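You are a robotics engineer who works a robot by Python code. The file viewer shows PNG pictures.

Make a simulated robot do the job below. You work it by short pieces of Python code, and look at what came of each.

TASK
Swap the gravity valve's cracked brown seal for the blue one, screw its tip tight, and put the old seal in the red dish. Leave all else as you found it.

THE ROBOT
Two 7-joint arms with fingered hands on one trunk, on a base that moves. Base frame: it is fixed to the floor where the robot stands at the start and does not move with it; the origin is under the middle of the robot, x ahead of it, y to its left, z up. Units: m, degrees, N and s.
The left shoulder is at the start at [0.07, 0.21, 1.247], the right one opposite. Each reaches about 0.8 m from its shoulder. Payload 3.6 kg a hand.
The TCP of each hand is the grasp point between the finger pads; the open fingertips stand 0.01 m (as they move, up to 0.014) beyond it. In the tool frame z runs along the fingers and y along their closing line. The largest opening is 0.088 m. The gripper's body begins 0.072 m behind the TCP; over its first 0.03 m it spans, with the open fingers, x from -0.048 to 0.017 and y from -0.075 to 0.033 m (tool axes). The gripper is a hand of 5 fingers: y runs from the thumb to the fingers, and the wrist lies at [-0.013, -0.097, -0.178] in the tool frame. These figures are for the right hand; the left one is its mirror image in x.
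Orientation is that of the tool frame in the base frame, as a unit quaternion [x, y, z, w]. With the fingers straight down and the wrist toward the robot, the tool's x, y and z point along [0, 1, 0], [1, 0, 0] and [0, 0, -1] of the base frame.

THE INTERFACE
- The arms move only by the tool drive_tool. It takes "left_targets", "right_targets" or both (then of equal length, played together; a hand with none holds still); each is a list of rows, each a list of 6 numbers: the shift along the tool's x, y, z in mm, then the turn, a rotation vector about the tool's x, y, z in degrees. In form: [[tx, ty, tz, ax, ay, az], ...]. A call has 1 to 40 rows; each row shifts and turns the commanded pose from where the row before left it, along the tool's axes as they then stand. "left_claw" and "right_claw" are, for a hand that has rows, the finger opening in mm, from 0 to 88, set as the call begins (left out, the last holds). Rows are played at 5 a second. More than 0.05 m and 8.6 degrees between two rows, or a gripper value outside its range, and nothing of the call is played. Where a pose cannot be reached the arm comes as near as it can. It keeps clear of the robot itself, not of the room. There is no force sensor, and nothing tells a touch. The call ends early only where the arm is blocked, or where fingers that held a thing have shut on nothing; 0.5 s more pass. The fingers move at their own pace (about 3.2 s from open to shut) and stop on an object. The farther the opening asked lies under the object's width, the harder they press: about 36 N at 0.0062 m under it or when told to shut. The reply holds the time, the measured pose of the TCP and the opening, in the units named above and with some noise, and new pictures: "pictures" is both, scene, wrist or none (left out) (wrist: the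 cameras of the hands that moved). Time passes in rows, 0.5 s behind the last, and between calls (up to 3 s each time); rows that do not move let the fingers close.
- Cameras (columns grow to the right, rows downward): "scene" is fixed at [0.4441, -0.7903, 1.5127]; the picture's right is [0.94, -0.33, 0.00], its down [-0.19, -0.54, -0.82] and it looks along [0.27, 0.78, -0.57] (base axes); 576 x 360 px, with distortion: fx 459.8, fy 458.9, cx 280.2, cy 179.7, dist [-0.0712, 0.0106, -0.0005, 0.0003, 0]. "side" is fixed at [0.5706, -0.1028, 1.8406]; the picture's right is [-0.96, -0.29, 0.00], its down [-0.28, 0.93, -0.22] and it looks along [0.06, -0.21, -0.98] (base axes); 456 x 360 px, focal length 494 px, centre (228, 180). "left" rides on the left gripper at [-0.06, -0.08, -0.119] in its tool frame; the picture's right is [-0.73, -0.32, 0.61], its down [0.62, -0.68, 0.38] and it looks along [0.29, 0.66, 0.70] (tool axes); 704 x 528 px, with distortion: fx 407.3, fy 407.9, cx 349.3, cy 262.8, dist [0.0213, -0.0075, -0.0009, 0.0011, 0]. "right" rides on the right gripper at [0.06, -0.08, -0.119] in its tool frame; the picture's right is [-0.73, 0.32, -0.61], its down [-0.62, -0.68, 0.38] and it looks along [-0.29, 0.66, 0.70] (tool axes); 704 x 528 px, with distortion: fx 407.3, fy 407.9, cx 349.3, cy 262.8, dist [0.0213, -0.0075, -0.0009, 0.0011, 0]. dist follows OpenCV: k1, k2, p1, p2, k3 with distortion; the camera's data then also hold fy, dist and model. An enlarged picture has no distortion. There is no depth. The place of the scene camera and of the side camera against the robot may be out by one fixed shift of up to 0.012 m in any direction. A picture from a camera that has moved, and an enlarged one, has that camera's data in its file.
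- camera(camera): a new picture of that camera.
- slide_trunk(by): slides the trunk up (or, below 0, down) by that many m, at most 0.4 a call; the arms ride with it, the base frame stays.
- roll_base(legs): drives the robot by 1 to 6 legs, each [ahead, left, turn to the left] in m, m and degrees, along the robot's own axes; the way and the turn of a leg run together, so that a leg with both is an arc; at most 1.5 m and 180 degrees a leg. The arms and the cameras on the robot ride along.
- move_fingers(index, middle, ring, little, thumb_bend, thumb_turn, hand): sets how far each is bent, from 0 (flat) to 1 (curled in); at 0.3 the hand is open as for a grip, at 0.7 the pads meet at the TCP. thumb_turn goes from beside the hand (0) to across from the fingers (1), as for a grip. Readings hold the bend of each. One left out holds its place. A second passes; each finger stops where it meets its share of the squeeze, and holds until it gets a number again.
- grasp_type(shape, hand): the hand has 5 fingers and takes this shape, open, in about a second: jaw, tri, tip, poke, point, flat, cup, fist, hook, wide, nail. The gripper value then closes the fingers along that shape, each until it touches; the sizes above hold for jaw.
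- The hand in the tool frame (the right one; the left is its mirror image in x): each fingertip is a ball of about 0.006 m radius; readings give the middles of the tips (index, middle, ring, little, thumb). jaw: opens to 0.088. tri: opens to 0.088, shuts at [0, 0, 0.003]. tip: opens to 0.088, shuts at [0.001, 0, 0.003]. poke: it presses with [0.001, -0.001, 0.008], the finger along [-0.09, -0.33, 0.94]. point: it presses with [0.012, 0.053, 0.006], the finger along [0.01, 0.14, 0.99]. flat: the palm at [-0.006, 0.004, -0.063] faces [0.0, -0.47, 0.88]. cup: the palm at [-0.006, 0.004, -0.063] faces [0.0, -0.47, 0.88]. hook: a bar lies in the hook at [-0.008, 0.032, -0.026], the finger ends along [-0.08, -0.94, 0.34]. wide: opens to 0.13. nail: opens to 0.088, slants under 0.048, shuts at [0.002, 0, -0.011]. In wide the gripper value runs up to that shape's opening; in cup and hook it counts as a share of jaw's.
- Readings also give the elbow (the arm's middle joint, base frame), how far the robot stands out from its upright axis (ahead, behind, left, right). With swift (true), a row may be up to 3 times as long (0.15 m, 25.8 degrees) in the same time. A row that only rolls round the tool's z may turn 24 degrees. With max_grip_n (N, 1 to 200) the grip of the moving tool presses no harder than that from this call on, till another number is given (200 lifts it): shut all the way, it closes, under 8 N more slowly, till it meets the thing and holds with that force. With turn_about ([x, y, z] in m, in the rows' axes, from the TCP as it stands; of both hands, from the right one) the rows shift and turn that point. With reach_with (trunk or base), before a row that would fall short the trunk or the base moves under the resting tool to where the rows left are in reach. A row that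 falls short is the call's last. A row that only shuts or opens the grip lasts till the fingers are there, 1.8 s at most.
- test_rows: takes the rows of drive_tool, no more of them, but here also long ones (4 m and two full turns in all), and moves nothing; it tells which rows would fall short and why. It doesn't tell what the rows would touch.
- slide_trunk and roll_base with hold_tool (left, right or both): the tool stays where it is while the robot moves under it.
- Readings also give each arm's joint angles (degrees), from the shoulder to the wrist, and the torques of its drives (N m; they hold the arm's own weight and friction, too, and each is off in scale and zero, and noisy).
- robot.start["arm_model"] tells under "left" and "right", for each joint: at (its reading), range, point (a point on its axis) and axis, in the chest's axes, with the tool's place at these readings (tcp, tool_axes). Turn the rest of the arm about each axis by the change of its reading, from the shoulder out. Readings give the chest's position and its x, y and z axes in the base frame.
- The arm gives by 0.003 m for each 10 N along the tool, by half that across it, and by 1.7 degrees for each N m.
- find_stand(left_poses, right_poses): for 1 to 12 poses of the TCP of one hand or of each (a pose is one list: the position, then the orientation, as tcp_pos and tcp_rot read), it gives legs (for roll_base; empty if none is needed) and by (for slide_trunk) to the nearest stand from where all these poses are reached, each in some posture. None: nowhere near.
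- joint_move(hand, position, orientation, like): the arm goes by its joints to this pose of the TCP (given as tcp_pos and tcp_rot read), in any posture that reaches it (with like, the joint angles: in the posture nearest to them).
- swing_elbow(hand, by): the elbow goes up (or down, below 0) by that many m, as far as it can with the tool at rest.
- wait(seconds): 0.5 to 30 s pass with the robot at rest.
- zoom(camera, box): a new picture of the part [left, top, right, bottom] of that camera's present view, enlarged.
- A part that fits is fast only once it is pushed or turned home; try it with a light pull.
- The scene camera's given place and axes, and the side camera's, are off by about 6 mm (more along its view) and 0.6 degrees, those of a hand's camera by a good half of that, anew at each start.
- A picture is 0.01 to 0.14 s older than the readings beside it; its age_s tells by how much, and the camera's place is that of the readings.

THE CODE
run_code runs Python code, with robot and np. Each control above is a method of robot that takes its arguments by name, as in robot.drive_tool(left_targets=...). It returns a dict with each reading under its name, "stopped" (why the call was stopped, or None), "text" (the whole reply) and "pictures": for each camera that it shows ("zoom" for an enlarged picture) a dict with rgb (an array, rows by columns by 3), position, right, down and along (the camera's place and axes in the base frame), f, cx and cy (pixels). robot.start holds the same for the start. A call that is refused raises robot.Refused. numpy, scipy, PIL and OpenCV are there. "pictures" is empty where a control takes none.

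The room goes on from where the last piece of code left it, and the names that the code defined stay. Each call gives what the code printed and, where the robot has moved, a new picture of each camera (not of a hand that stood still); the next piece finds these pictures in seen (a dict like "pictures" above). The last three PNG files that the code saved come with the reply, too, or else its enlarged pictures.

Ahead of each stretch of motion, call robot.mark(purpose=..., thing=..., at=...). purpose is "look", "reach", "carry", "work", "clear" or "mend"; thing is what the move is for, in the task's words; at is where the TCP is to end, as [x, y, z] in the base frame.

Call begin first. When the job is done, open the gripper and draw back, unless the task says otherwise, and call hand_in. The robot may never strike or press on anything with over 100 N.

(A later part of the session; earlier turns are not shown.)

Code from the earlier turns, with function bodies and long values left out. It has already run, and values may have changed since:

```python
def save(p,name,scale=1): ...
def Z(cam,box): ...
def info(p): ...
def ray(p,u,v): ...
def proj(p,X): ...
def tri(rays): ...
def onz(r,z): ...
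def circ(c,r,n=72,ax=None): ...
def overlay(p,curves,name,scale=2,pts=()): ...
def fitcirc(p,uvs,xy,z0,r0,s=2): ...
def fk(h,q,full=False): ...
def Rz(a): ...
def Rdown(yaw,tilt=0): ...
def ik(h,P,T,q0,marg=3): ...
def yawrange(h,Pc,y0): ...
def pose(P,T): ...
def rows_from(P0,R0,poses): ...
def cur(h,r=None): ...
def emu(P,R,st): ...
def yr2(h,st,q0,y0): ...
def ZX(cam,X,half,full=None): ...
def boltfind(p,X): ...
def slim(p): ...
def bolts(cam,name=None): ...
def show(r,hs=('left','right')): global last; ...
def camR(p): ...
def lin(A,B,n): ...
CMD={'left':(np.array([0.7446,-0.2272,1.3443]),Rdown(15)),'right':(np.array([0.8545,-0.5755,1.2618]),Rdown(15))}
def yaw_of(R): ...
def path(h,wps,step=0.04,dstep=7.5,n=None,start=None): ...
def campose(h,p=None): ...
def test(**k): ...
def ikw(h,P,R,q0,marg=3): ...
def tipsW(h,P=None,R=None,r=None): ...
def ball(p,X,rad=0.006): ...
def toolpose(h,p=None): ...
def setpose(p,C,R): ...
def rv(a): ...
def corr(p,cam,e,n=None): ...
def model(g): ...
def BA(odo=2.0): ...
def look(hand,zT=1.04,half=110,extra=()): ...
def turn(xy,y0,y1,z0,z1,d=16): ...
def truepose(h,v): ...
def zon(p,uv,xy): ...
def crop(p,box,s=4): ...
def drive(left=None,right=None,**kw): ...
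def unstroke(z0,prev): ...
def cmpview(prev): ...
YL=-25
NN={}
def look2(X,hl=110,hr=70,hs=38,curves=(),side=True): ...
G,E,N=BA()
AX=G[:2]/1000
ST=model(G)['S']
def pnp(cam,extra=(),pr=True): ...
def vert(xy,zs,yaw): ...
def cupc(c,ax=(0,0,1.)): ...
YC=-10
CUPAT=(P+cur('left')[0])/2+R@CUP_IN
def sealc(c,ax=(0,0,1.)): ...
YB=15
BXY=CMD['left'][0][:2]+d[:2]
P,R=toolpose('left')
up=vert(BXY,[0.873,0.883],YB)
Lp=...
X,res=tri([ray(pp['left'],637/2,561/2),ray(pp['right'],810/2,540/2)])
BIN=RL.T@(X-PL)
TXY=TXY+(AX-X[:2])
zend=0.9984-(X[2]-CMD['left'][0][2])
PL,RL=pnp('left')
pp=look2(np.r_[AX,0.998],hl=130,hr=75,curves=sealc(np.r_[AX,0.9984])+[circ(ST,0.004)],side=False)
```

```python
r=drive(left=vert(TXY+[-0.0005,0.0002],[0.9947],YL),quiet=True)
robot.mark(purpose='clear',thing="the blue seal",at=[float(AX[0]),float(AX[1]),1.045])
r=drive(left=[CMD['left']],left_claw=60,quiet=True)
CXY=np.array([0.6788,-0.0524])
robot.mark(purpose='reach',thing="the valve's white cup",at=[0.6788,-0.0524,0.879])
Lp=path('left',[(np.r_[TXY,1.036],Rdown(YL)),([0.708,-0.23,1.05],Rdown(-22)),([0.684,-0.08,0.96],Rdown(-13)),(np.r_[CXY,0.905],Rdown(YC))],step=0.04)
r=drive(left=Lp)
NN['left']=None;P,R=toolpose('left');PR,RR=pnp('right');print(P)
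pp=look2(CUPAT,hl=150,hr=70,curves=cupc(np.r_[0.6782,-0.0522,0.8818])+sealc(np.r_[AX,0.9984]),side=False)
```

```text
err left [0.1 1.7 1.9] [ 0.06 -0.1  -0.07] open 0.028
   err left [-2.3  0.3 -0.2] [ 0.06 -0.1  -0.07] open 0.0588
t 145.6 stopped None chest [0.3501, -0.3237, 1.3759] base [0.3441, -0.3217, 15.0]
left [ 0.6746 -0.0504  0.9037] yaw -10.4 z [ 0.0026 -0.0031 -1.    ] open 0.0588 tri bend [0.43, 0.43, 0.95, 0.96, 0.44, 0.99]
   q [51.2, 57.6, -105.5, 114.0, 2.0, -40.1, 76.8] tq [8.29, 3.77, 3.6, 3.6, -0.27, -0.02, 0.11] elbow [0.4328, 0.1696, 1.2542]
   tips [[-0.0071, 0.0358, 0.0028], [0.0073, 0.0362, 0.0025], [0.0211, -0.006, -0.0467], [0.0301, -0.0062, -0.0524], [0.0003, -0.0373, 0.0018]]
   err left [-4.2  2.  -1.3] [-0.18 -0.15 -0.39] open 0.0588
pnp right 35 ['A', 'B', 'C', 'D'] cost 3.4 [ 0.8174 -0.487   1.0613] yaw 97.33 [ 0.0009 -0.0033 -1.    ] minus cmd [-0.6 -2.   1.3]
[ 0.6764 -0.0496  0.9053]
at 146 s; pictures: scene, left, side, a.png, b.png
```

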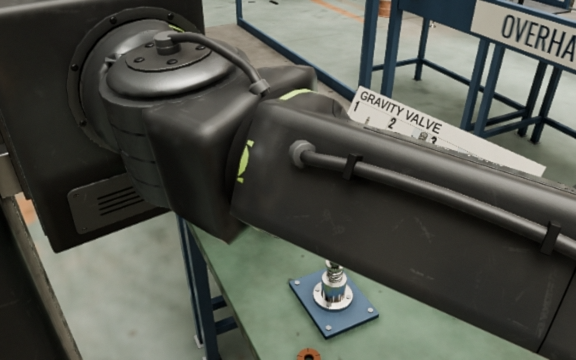

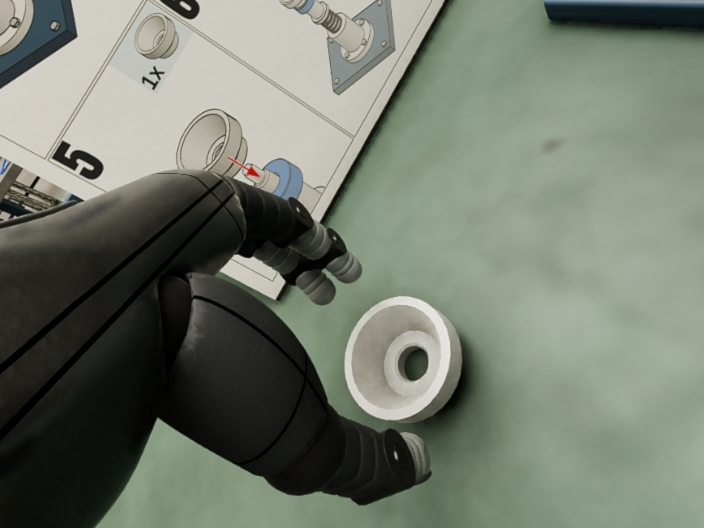

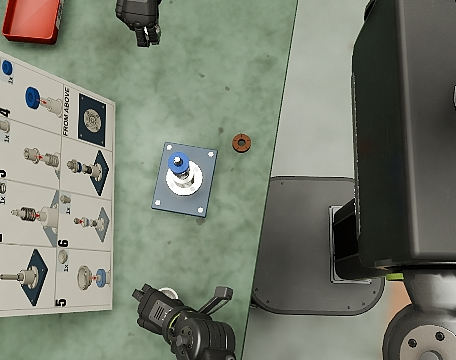

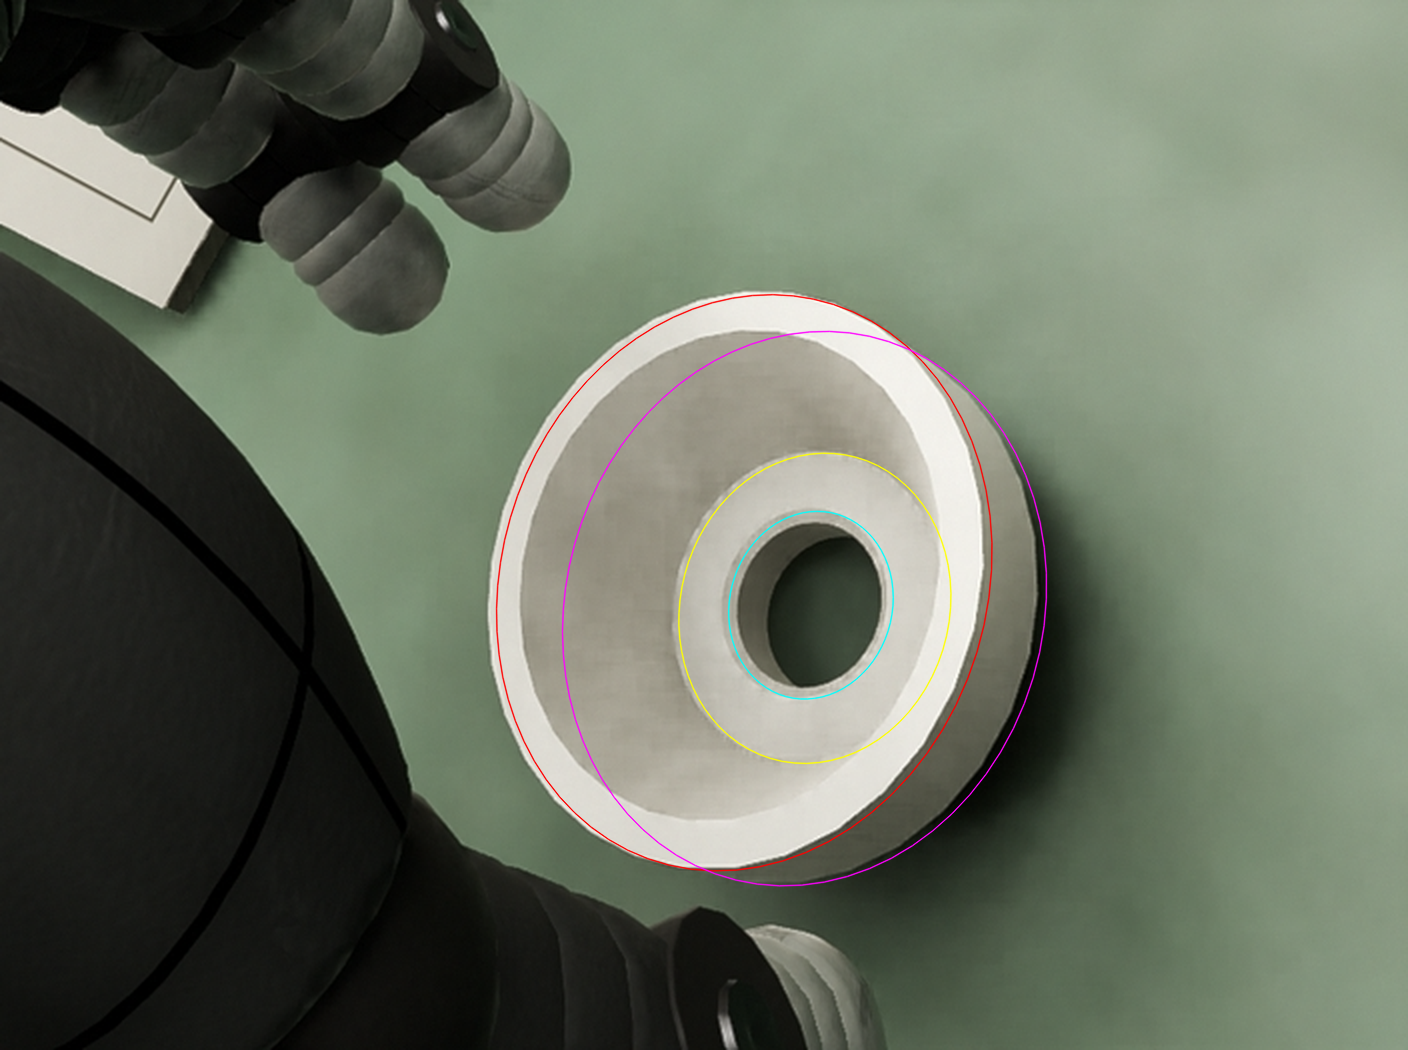

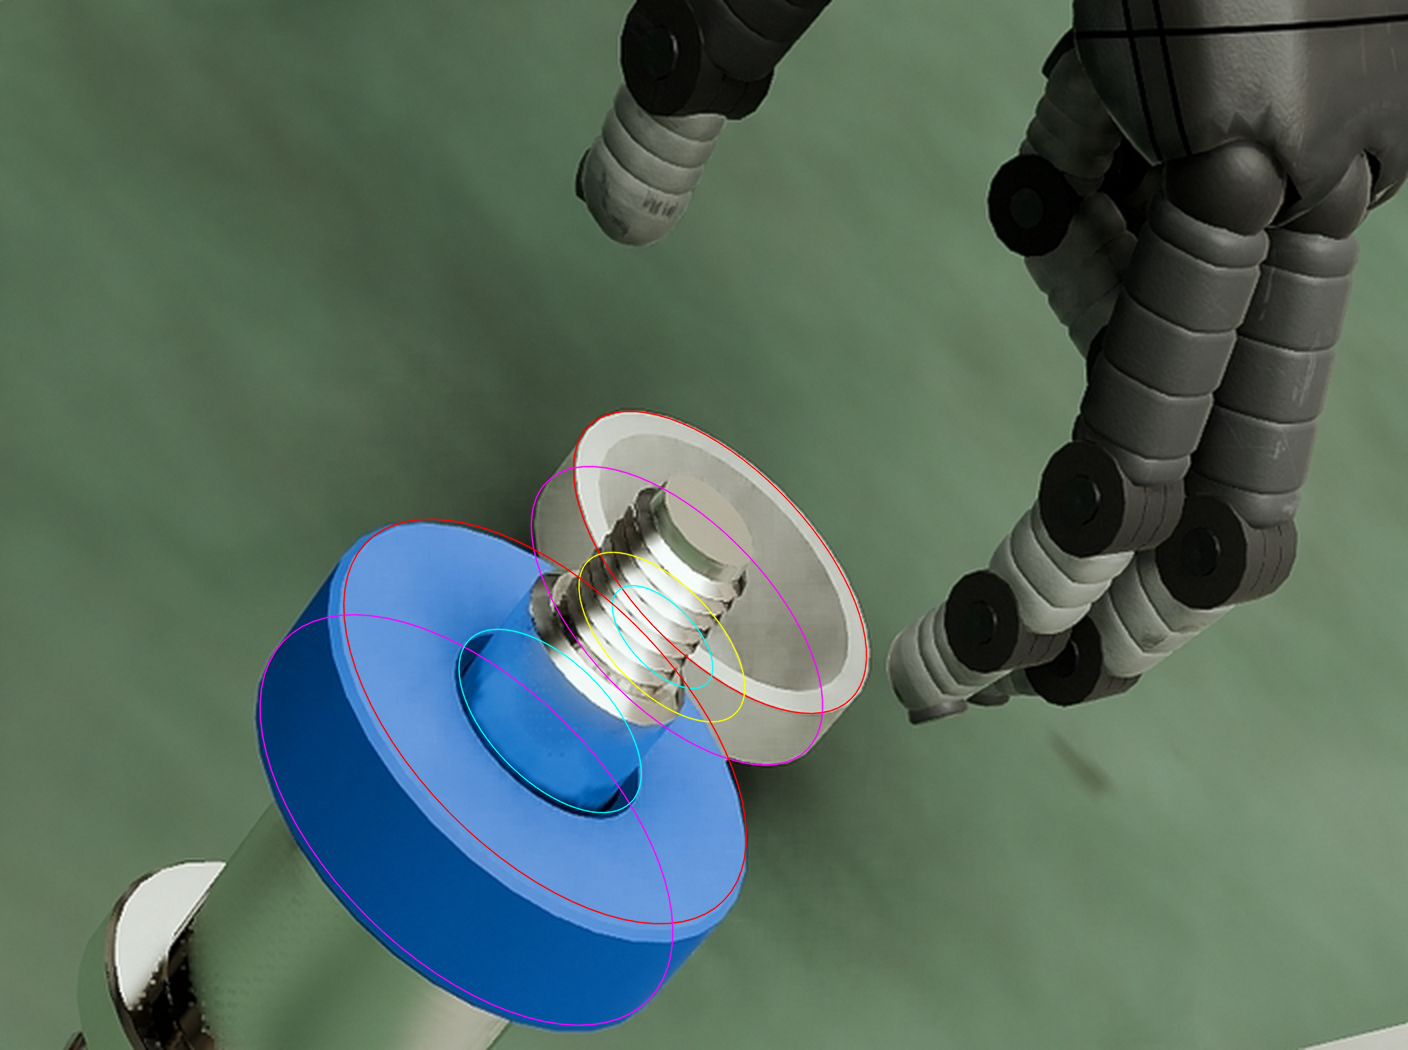

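```python
CXY2=CXY+[0.0023,-0.002]
r=drive(left=vert(CXY2,[0.898,0.886,0.880],YC),quiet=True)
r=drive(left=[CMD['left']],left_claw=0,max_grip_n=8)
assert 0.036<r['left_opening']<0.047
ftp=np.array(r['left_fingertips']);cy=((ftp[0,1]+ftp[1,1])/2+0.0009+ftp[4,1])/2
CUP_IN=np.array([-0.0005,cy,-0.0023]);print(CUP_IN)
P,R=toolpose('left');overlay(corr(ZX('left',P,130),'left',E['left']),cupc(P+R@CUP_IN,-R[:,2]),'c.png')
```

```text
err left [-2.5  1.7  0.1] [-0.09 -0.07 -0.23] open 0.0588
t 148.4 stopped None chest [0.3503, -0.3237, 1.3759] base [0.3441, -0.3217, 15.0]
left [ 0.6787 -0.0528  0.88  ] yaw -10.2 z [ 0.0041 -0.0018 -1.    ] open 0.041 tri bend [0.51, 0.52, 0.98, 0.99, 0.52, 1.0]
   q [48.0, 54.5, -104.4, 108.7, -0.7, -38.3, 78.5] tq [8.54, 3.95, 3.44, 3.75, -0.2, -0.07, 0.07] elbow [0.4412, 0.1584, 1.2378]
   tips [[-0.0079, 0.0257, 0.0033], [0.0069, 0.0261, 0.0033], [0.0196, -0.0062, -0.051], [0.0303, -0.007, -0.0562], [0.0004, -0.0276, 0.0022]]
   err left [-2.4  1.6  0. ] [-0.1  -0.24 -0.23] open 0.041
[-0.0005 -0.0004 -0.0023]
at 148 s; pictures: scene, left, side, c.png
```

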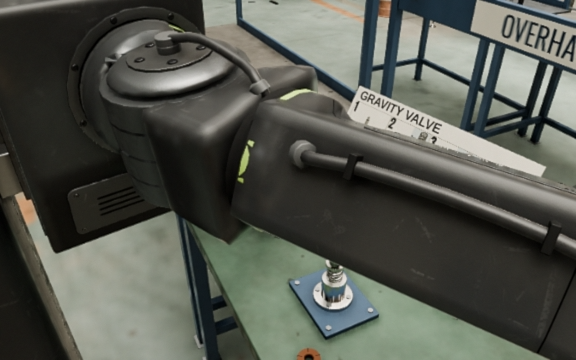

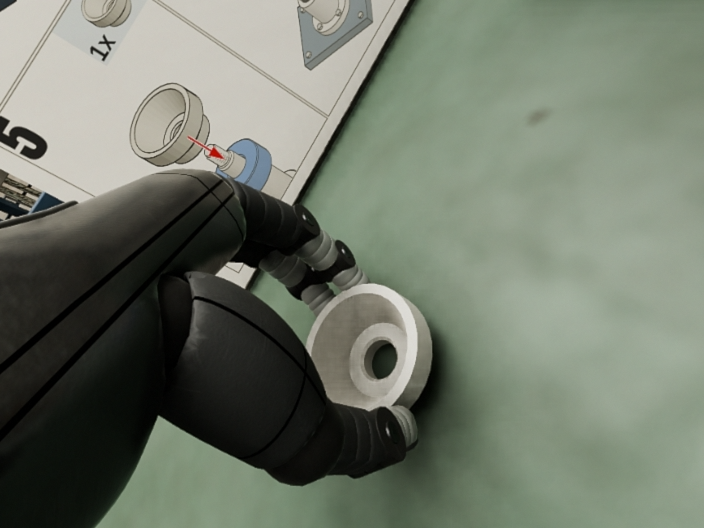

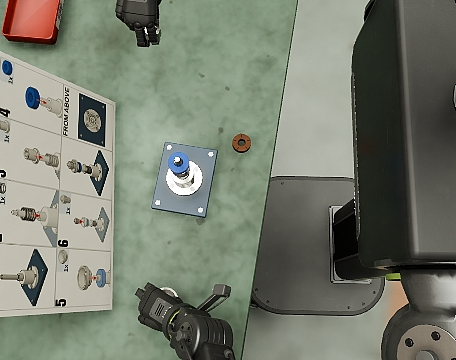

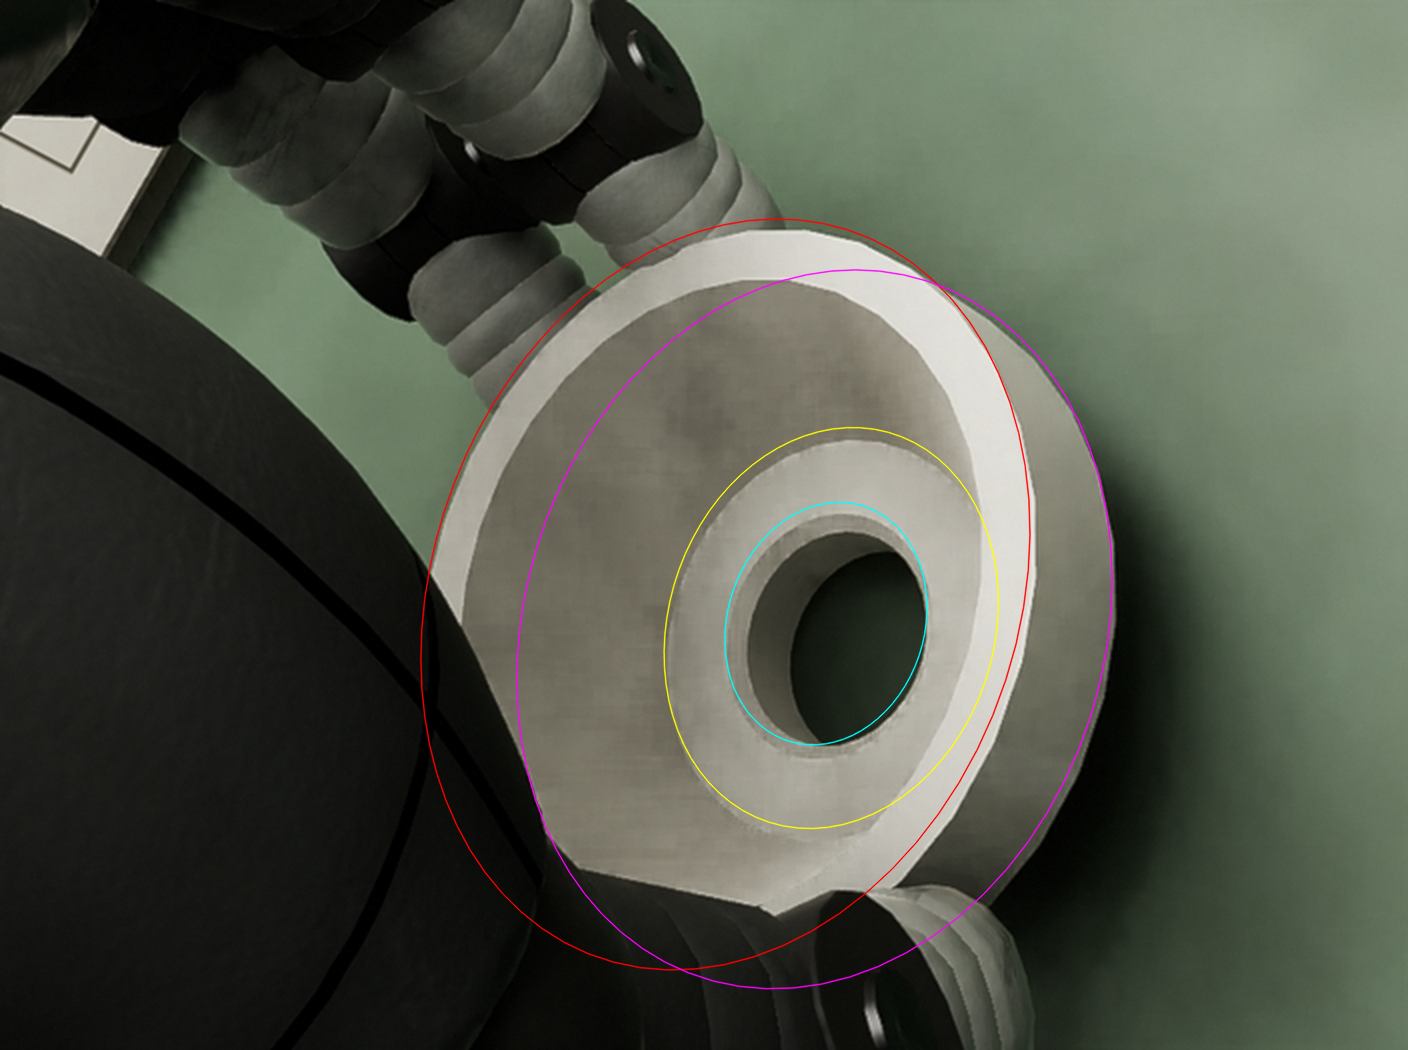

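```python
CUP_IN=np.array([-0.0002,-0.0013,-0.0023])
TXY=AX-(Rdown(YL)@CUP_IN)[:2]+[0.0,-0.0013]
robot.mark(purpose='carry',thing="the valve's white cup",at=[float(TXY[0]),float(TXY[1]),1.018])
up=vert(CXY2,[0.885,0.897],YC)
Lp=up+path('left',[(np.r_[CXY2+[0,-0.004],0.92],Rdown(YC)),([0.69,-0.12,1.02],Rdown(-16)),([0.709,-0.235,1.075],Rdown(-22)),(np.r_[TXY+[0,0.004],1.064],Rdown(YL)),(np.r_[TXY,1.045],Rdown(YL))],step=0.038,start=up[-1])
r=drive(left=Lp)
PL,RL=pnp('left');PR,RR=pnp('right');print(1000*((PL+RL@CUP_IN)[:2]-AX),PL+RL@CUP_IN)
pp=look2(np.r_[AX,1.035],hl=125,hr=80,curves=cupc(PL+RL@CUP_IN,-RL[:,2])+[circ(ST,0.004)],side=False)
```

```text
t 151.6 stopped None chest [0.351, -0.3244, 1.3772] base [0.3441, -0.3217, 15.0]
left [ 0.717  -0.2872  1.045 ] yaw -25.1 z [-0.0017 -0.0011 -1.    ] open 0.0409 tri bend [0.51, 0.51, 1.0, 1.0, 0.52, 1.0]
   q [67.8, 22.2, -101.2, 122.7, 27.1, -70.7, 71.2] tq [11.59, -0.24, 4.37, 3.66, -0.35, -0.07, 0.12] elbow [0.5975, 0.053, 1.261]
   tips [[-0.0079, 0.0257, 0.0033], [0.0074, 0.0278, 0.0037], [0.0211, -0.0048, -0.0546], [0.0305, -0.0059, -0.0574], [0.0004, -0.0276, 0.0022]]
   err left [-0.   3.9  0. ] [-0.06  0.1  -0.07] open 0.0409
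pnp left 36 ['A', 'C', 'D'] cost 3.4 [ 0.7182 -0.2878  1.0447] yaw -25.04 [ 0.0007 -0.0021 -1.    ] minus cmd [ 1.2  3.4 -0.3]
pnp right 37 ['A', 'B', 'C', 'D'] cost 3.2 [ 0.8177 -0.487   1.061 ] yaw 97.36 [ 0.0008 -0.0027 -1.    ] minus cmd [-0.3 -2.   1. ]
[1.2131 2.0738] [ 0.717  -0.2874  1.047 ]
at 152 s; pictures: scene, left, side, a.png, b.png
```

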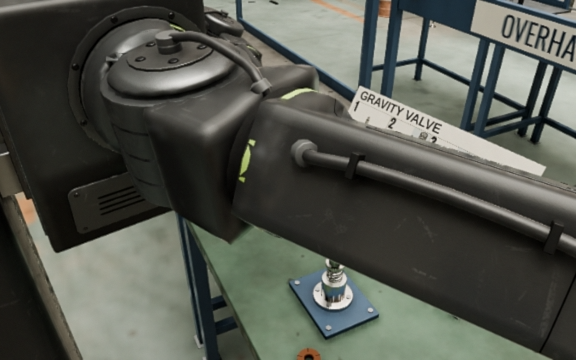

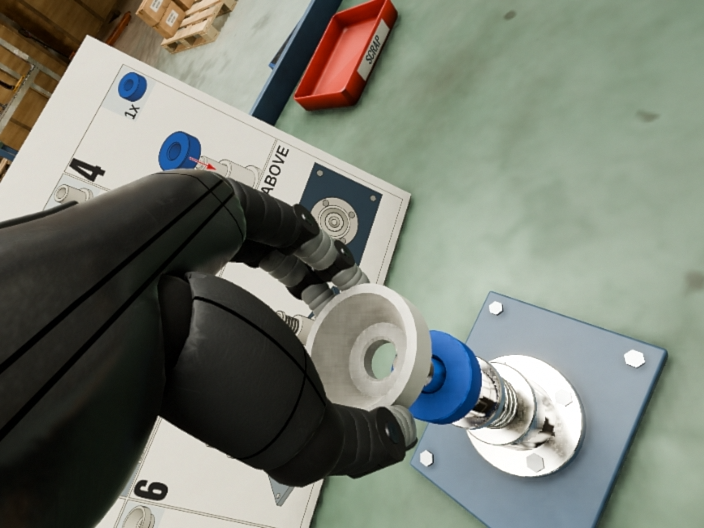

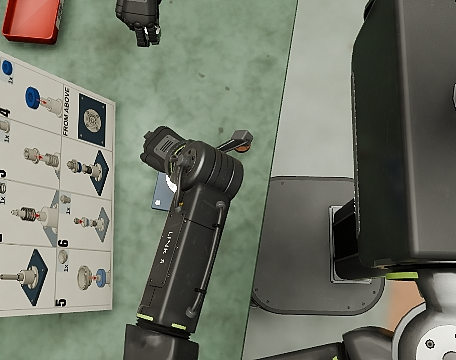

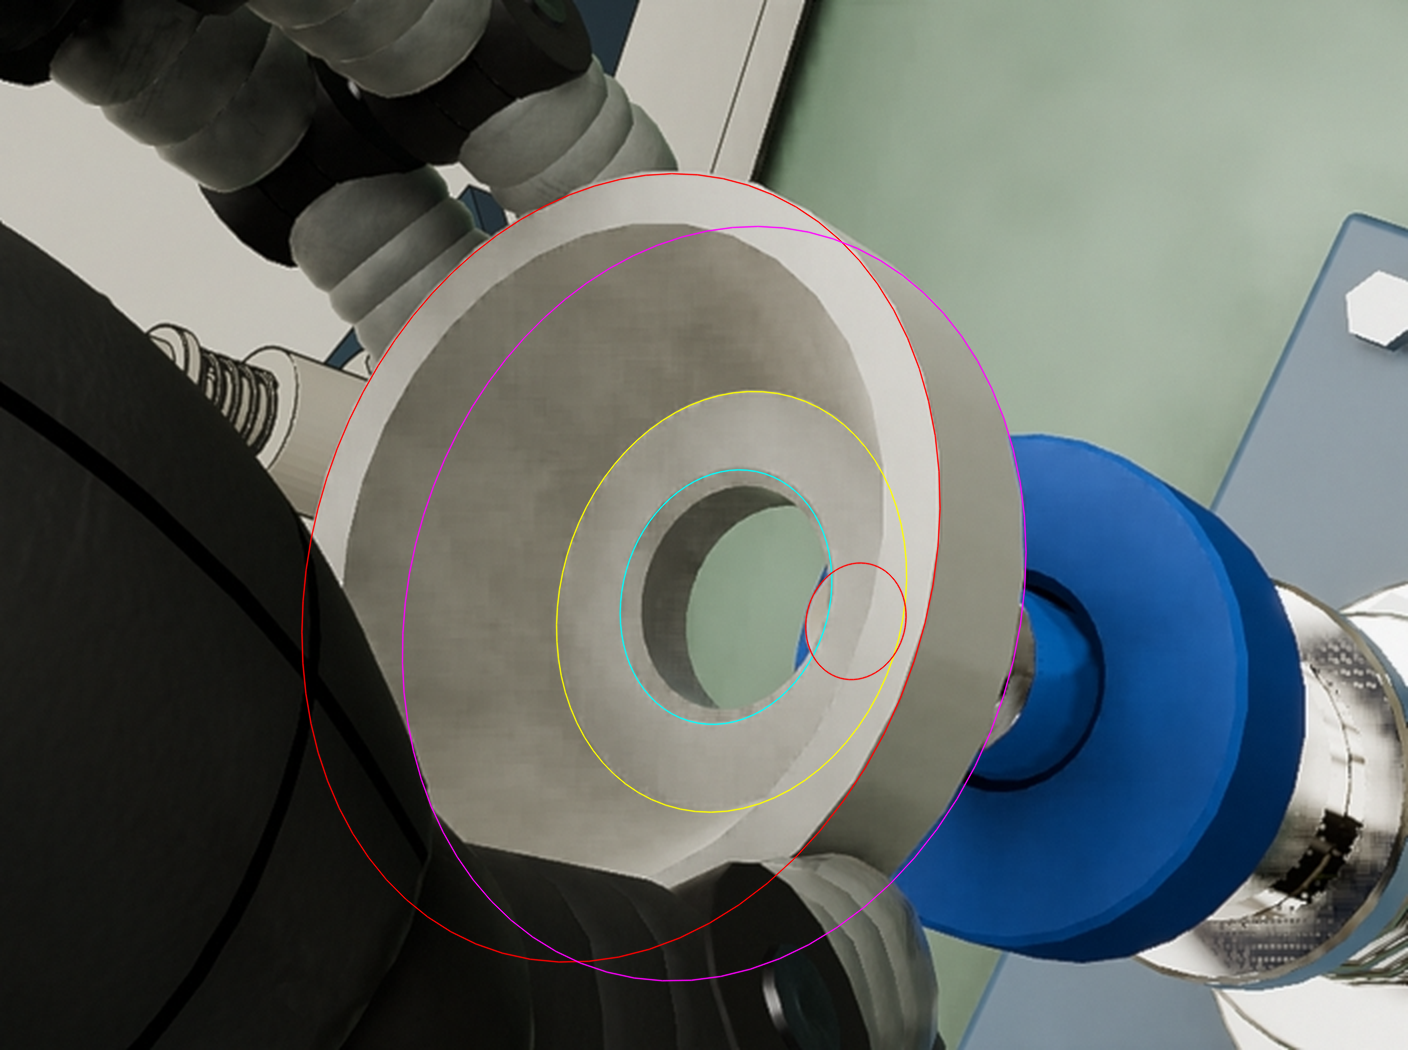

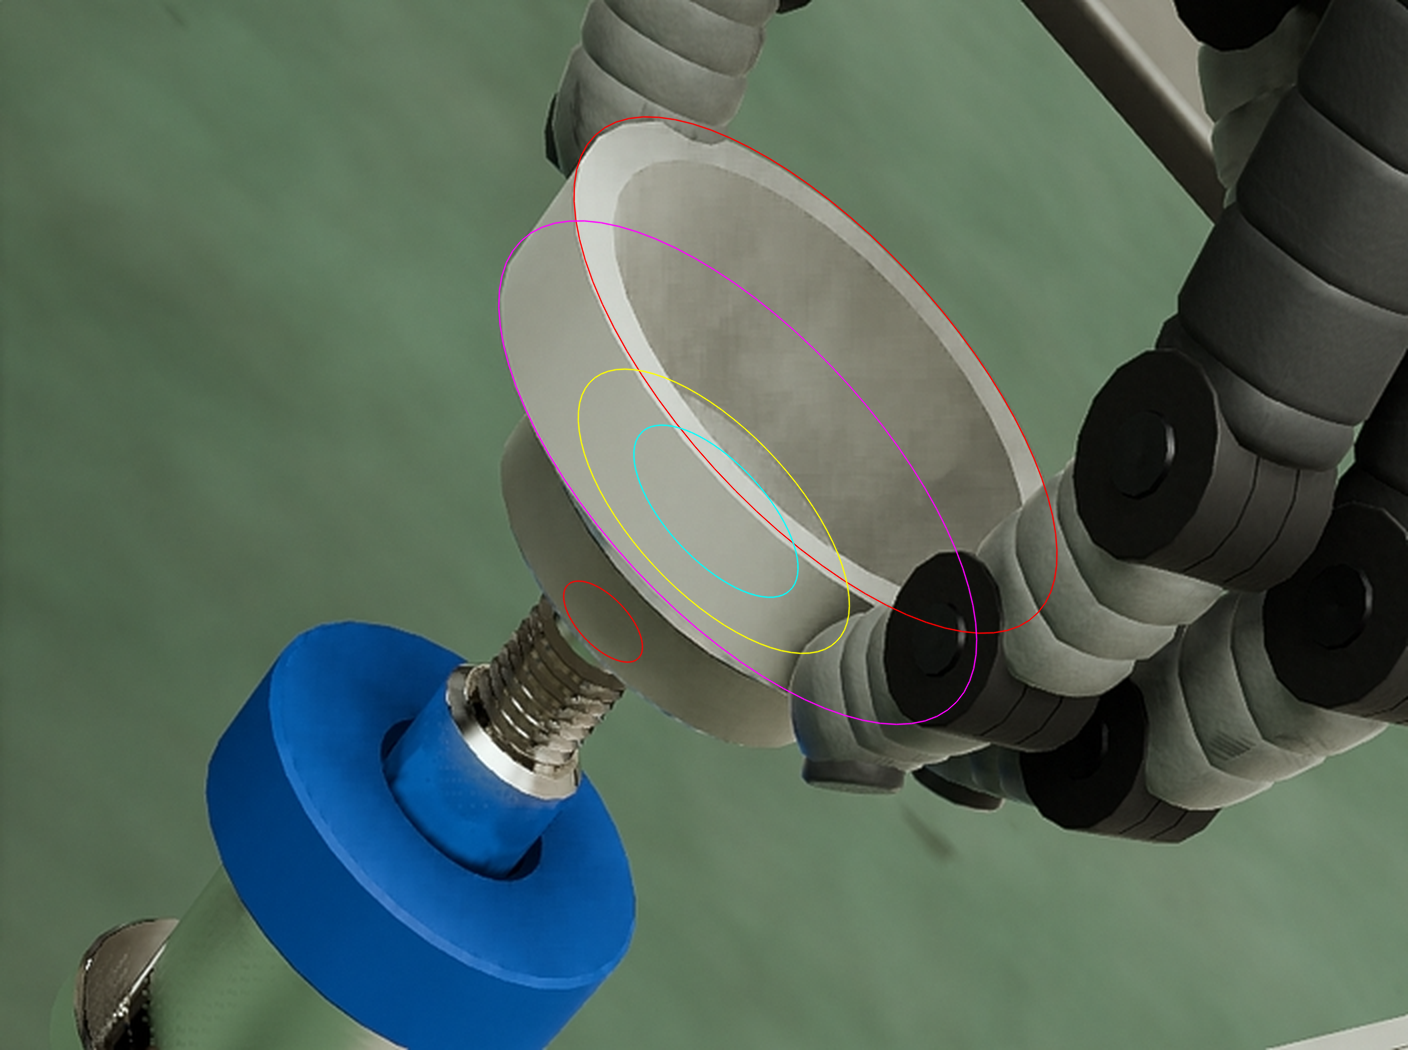

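```python
TXY=TXY+[-0.0016,-0.0019]
r=drive(left=vert(TXY,[1.043,1.039,1.034,1.031],YL),quiet=True)
PL,RL=pnp('left');PR,RR=pnp('right');X=PL+RL@CUP_IN;print(1000*(X[:2]-AX),X)
pp=look2(np.r_[AX,1.025],hl=125,hr=80,curves=cupc(X,-RL[:,2])+[circ(ST,0.004)],side=False)
```

```text
err left [-0.   0.9  0.2] [ 0.    0.   -0.07] open 0.0409
pnp left 38 ['C', 'D'] cost 1.5 [ 0.7166 -0.2927  1.0312] yaw -25.01 [ 0.0003 -0.0018 -1.    ] minus cmd [1.2 0.3 0.2]
pnp right 39 ['A', 'B', 'C', 'D'] cost 3.3 [ 0.8178 -0.4873  1.061 ] yaw 97.34 [ 0.0005 -0.0025 -1.    ] minus cmd [-0.2 -2.3  1. ]
[-0.4169 -2.9224] [ 0.7153 -0.2924  1.0335]
at 153 s; pictures: scene, left, side, a.png, b.png
```

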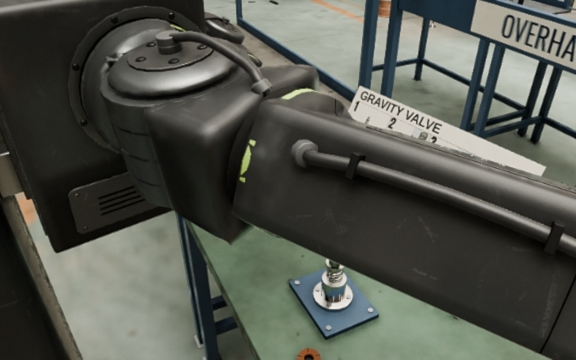

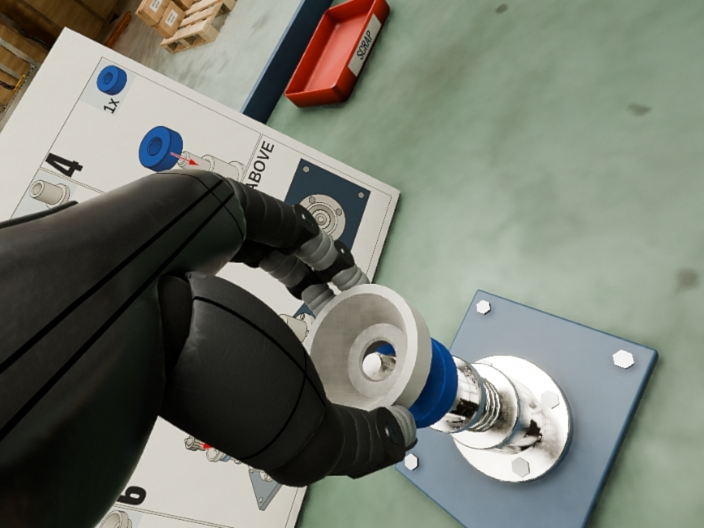

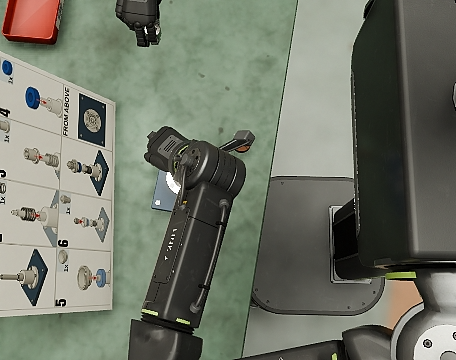

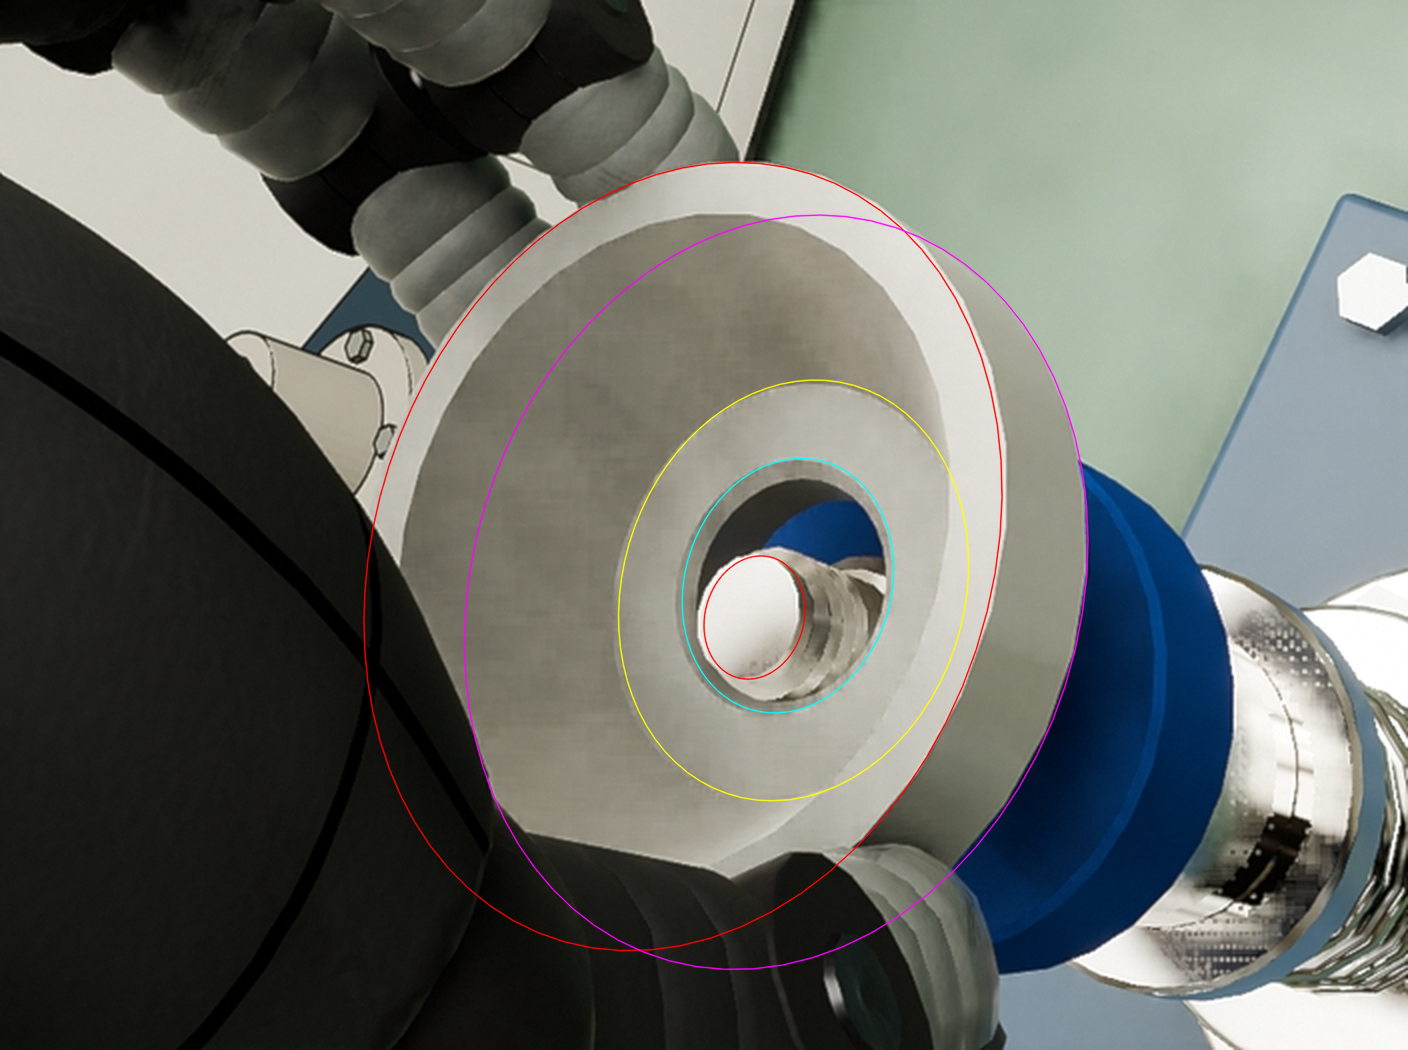

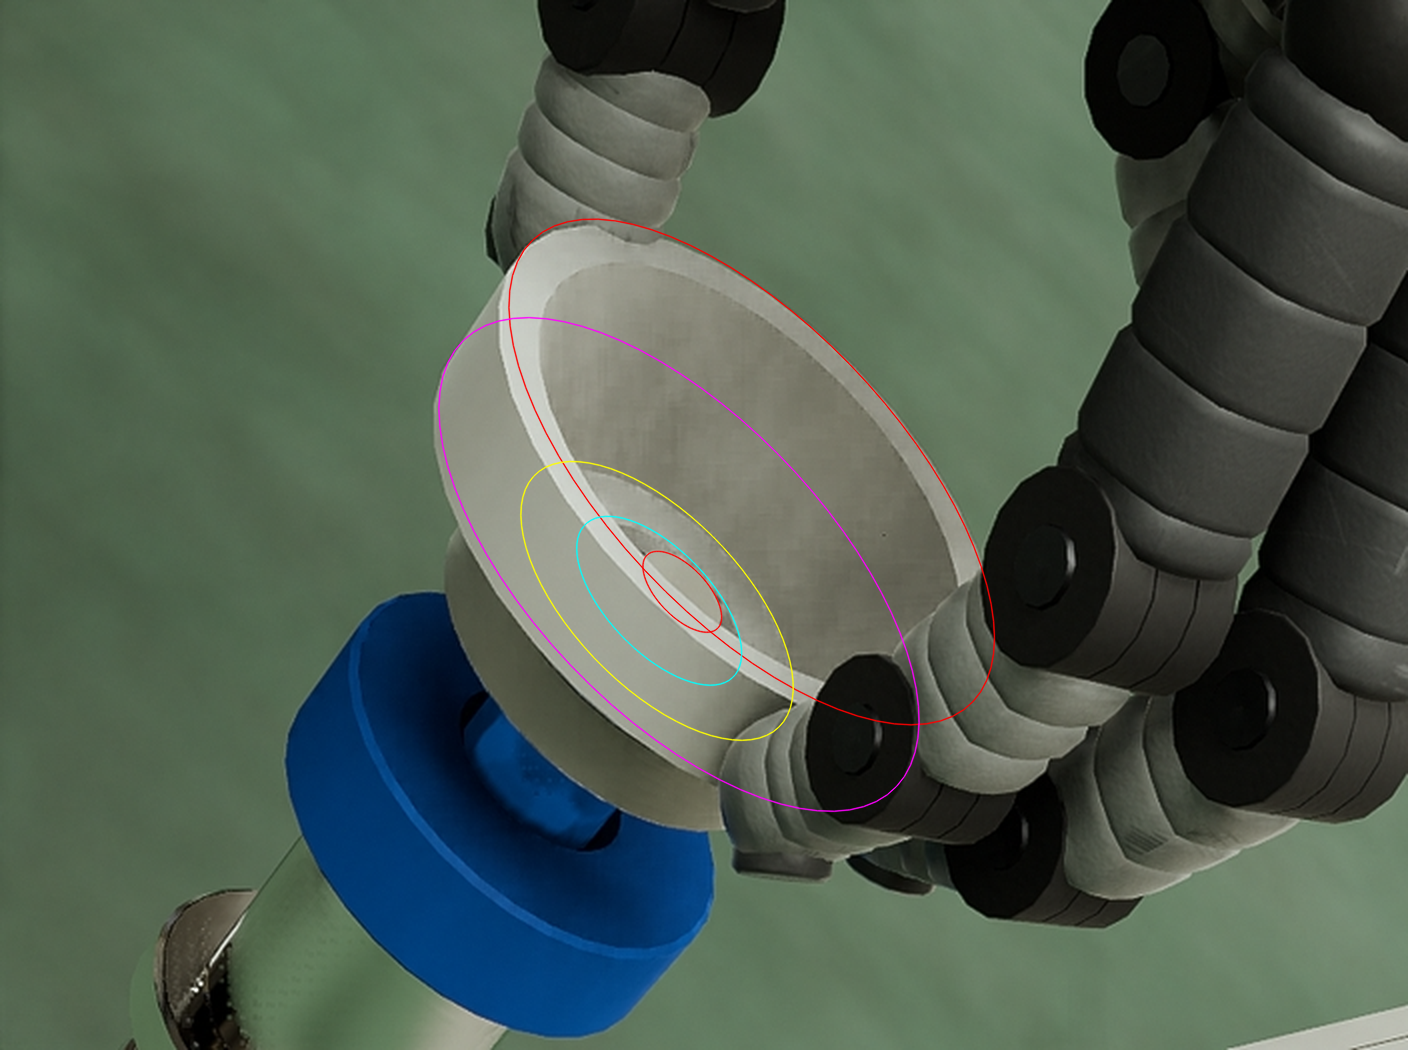

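```python
TXY=TXY+[0.0005,0.0027]
r=drive(left=vert(TXY,[1.0305,1.029,1.027,1.025,1.022,1.019,1.0175],YL))
PL,RL=pnp('left');PR,RR=pnp('right');X=PL+RL@CUP_IN;print(1000*(X[:2]-AX),X)
pp=look2(np.r_[AX,1.015],hl=125,hr=80,curves=cupc(np.r_[AX,1.0199])+[circ(ST,0.004)],side=False)
```

```text
t 154.4 stopped None chest [0.3509, -0.3246, 1.3771] base [0.3441, -0.3217, 15.0]
left [ 0.7149 -0.2905  1.0184] yaw -25.1 z [ 0.  0. -1.] open 0.0409 tri bend [0.52, 0.52, 1.0, 1.0, 0.52, 1.0]
   q [64.6, 21.7, -102.8, 119.8, 23.2, -68.7, 71.3] tq [11.35, -1.2, 4.76, 3.09, -0.48, 0.22, 0.12] elbow [0.5932, 0.0531, 1.2414]
   tips [[-0.007, 0.0259, 0.0034], [0.0062, 0.0263, 0.003], [0.0199, -0.0046, -0.0544], [0.031, -0.0048, -0.0596], [-0.0004, -0.0282, 0.0015]]
   err left [-1.  -0.2  0.9] [ 0.    0.   -0.07] open 0.0409
pnp left 40 ['C', 'D'] cost 0.7 [ 0.7176 -0.2904  1.019 ] yaw -25.00 [ 0.0005  0.0008 -1.    ] minus cmd [ 1.7 -0.1  1.5]
pnp right 41 ['A', 'B', 'C', 'D'] cost 3.4 [ 0.8175 -0.4874  1.061 ] yaw 97.34 [ 0.0009 -0.0025 -1.    ] minus cmd [-0.5 -2.4  1. ]
[ 0.5497 -0.5587] [ 0.7163 -0.29    1.0213]
at 154 s; pictures: scene, left, side, a.png, b.png
```

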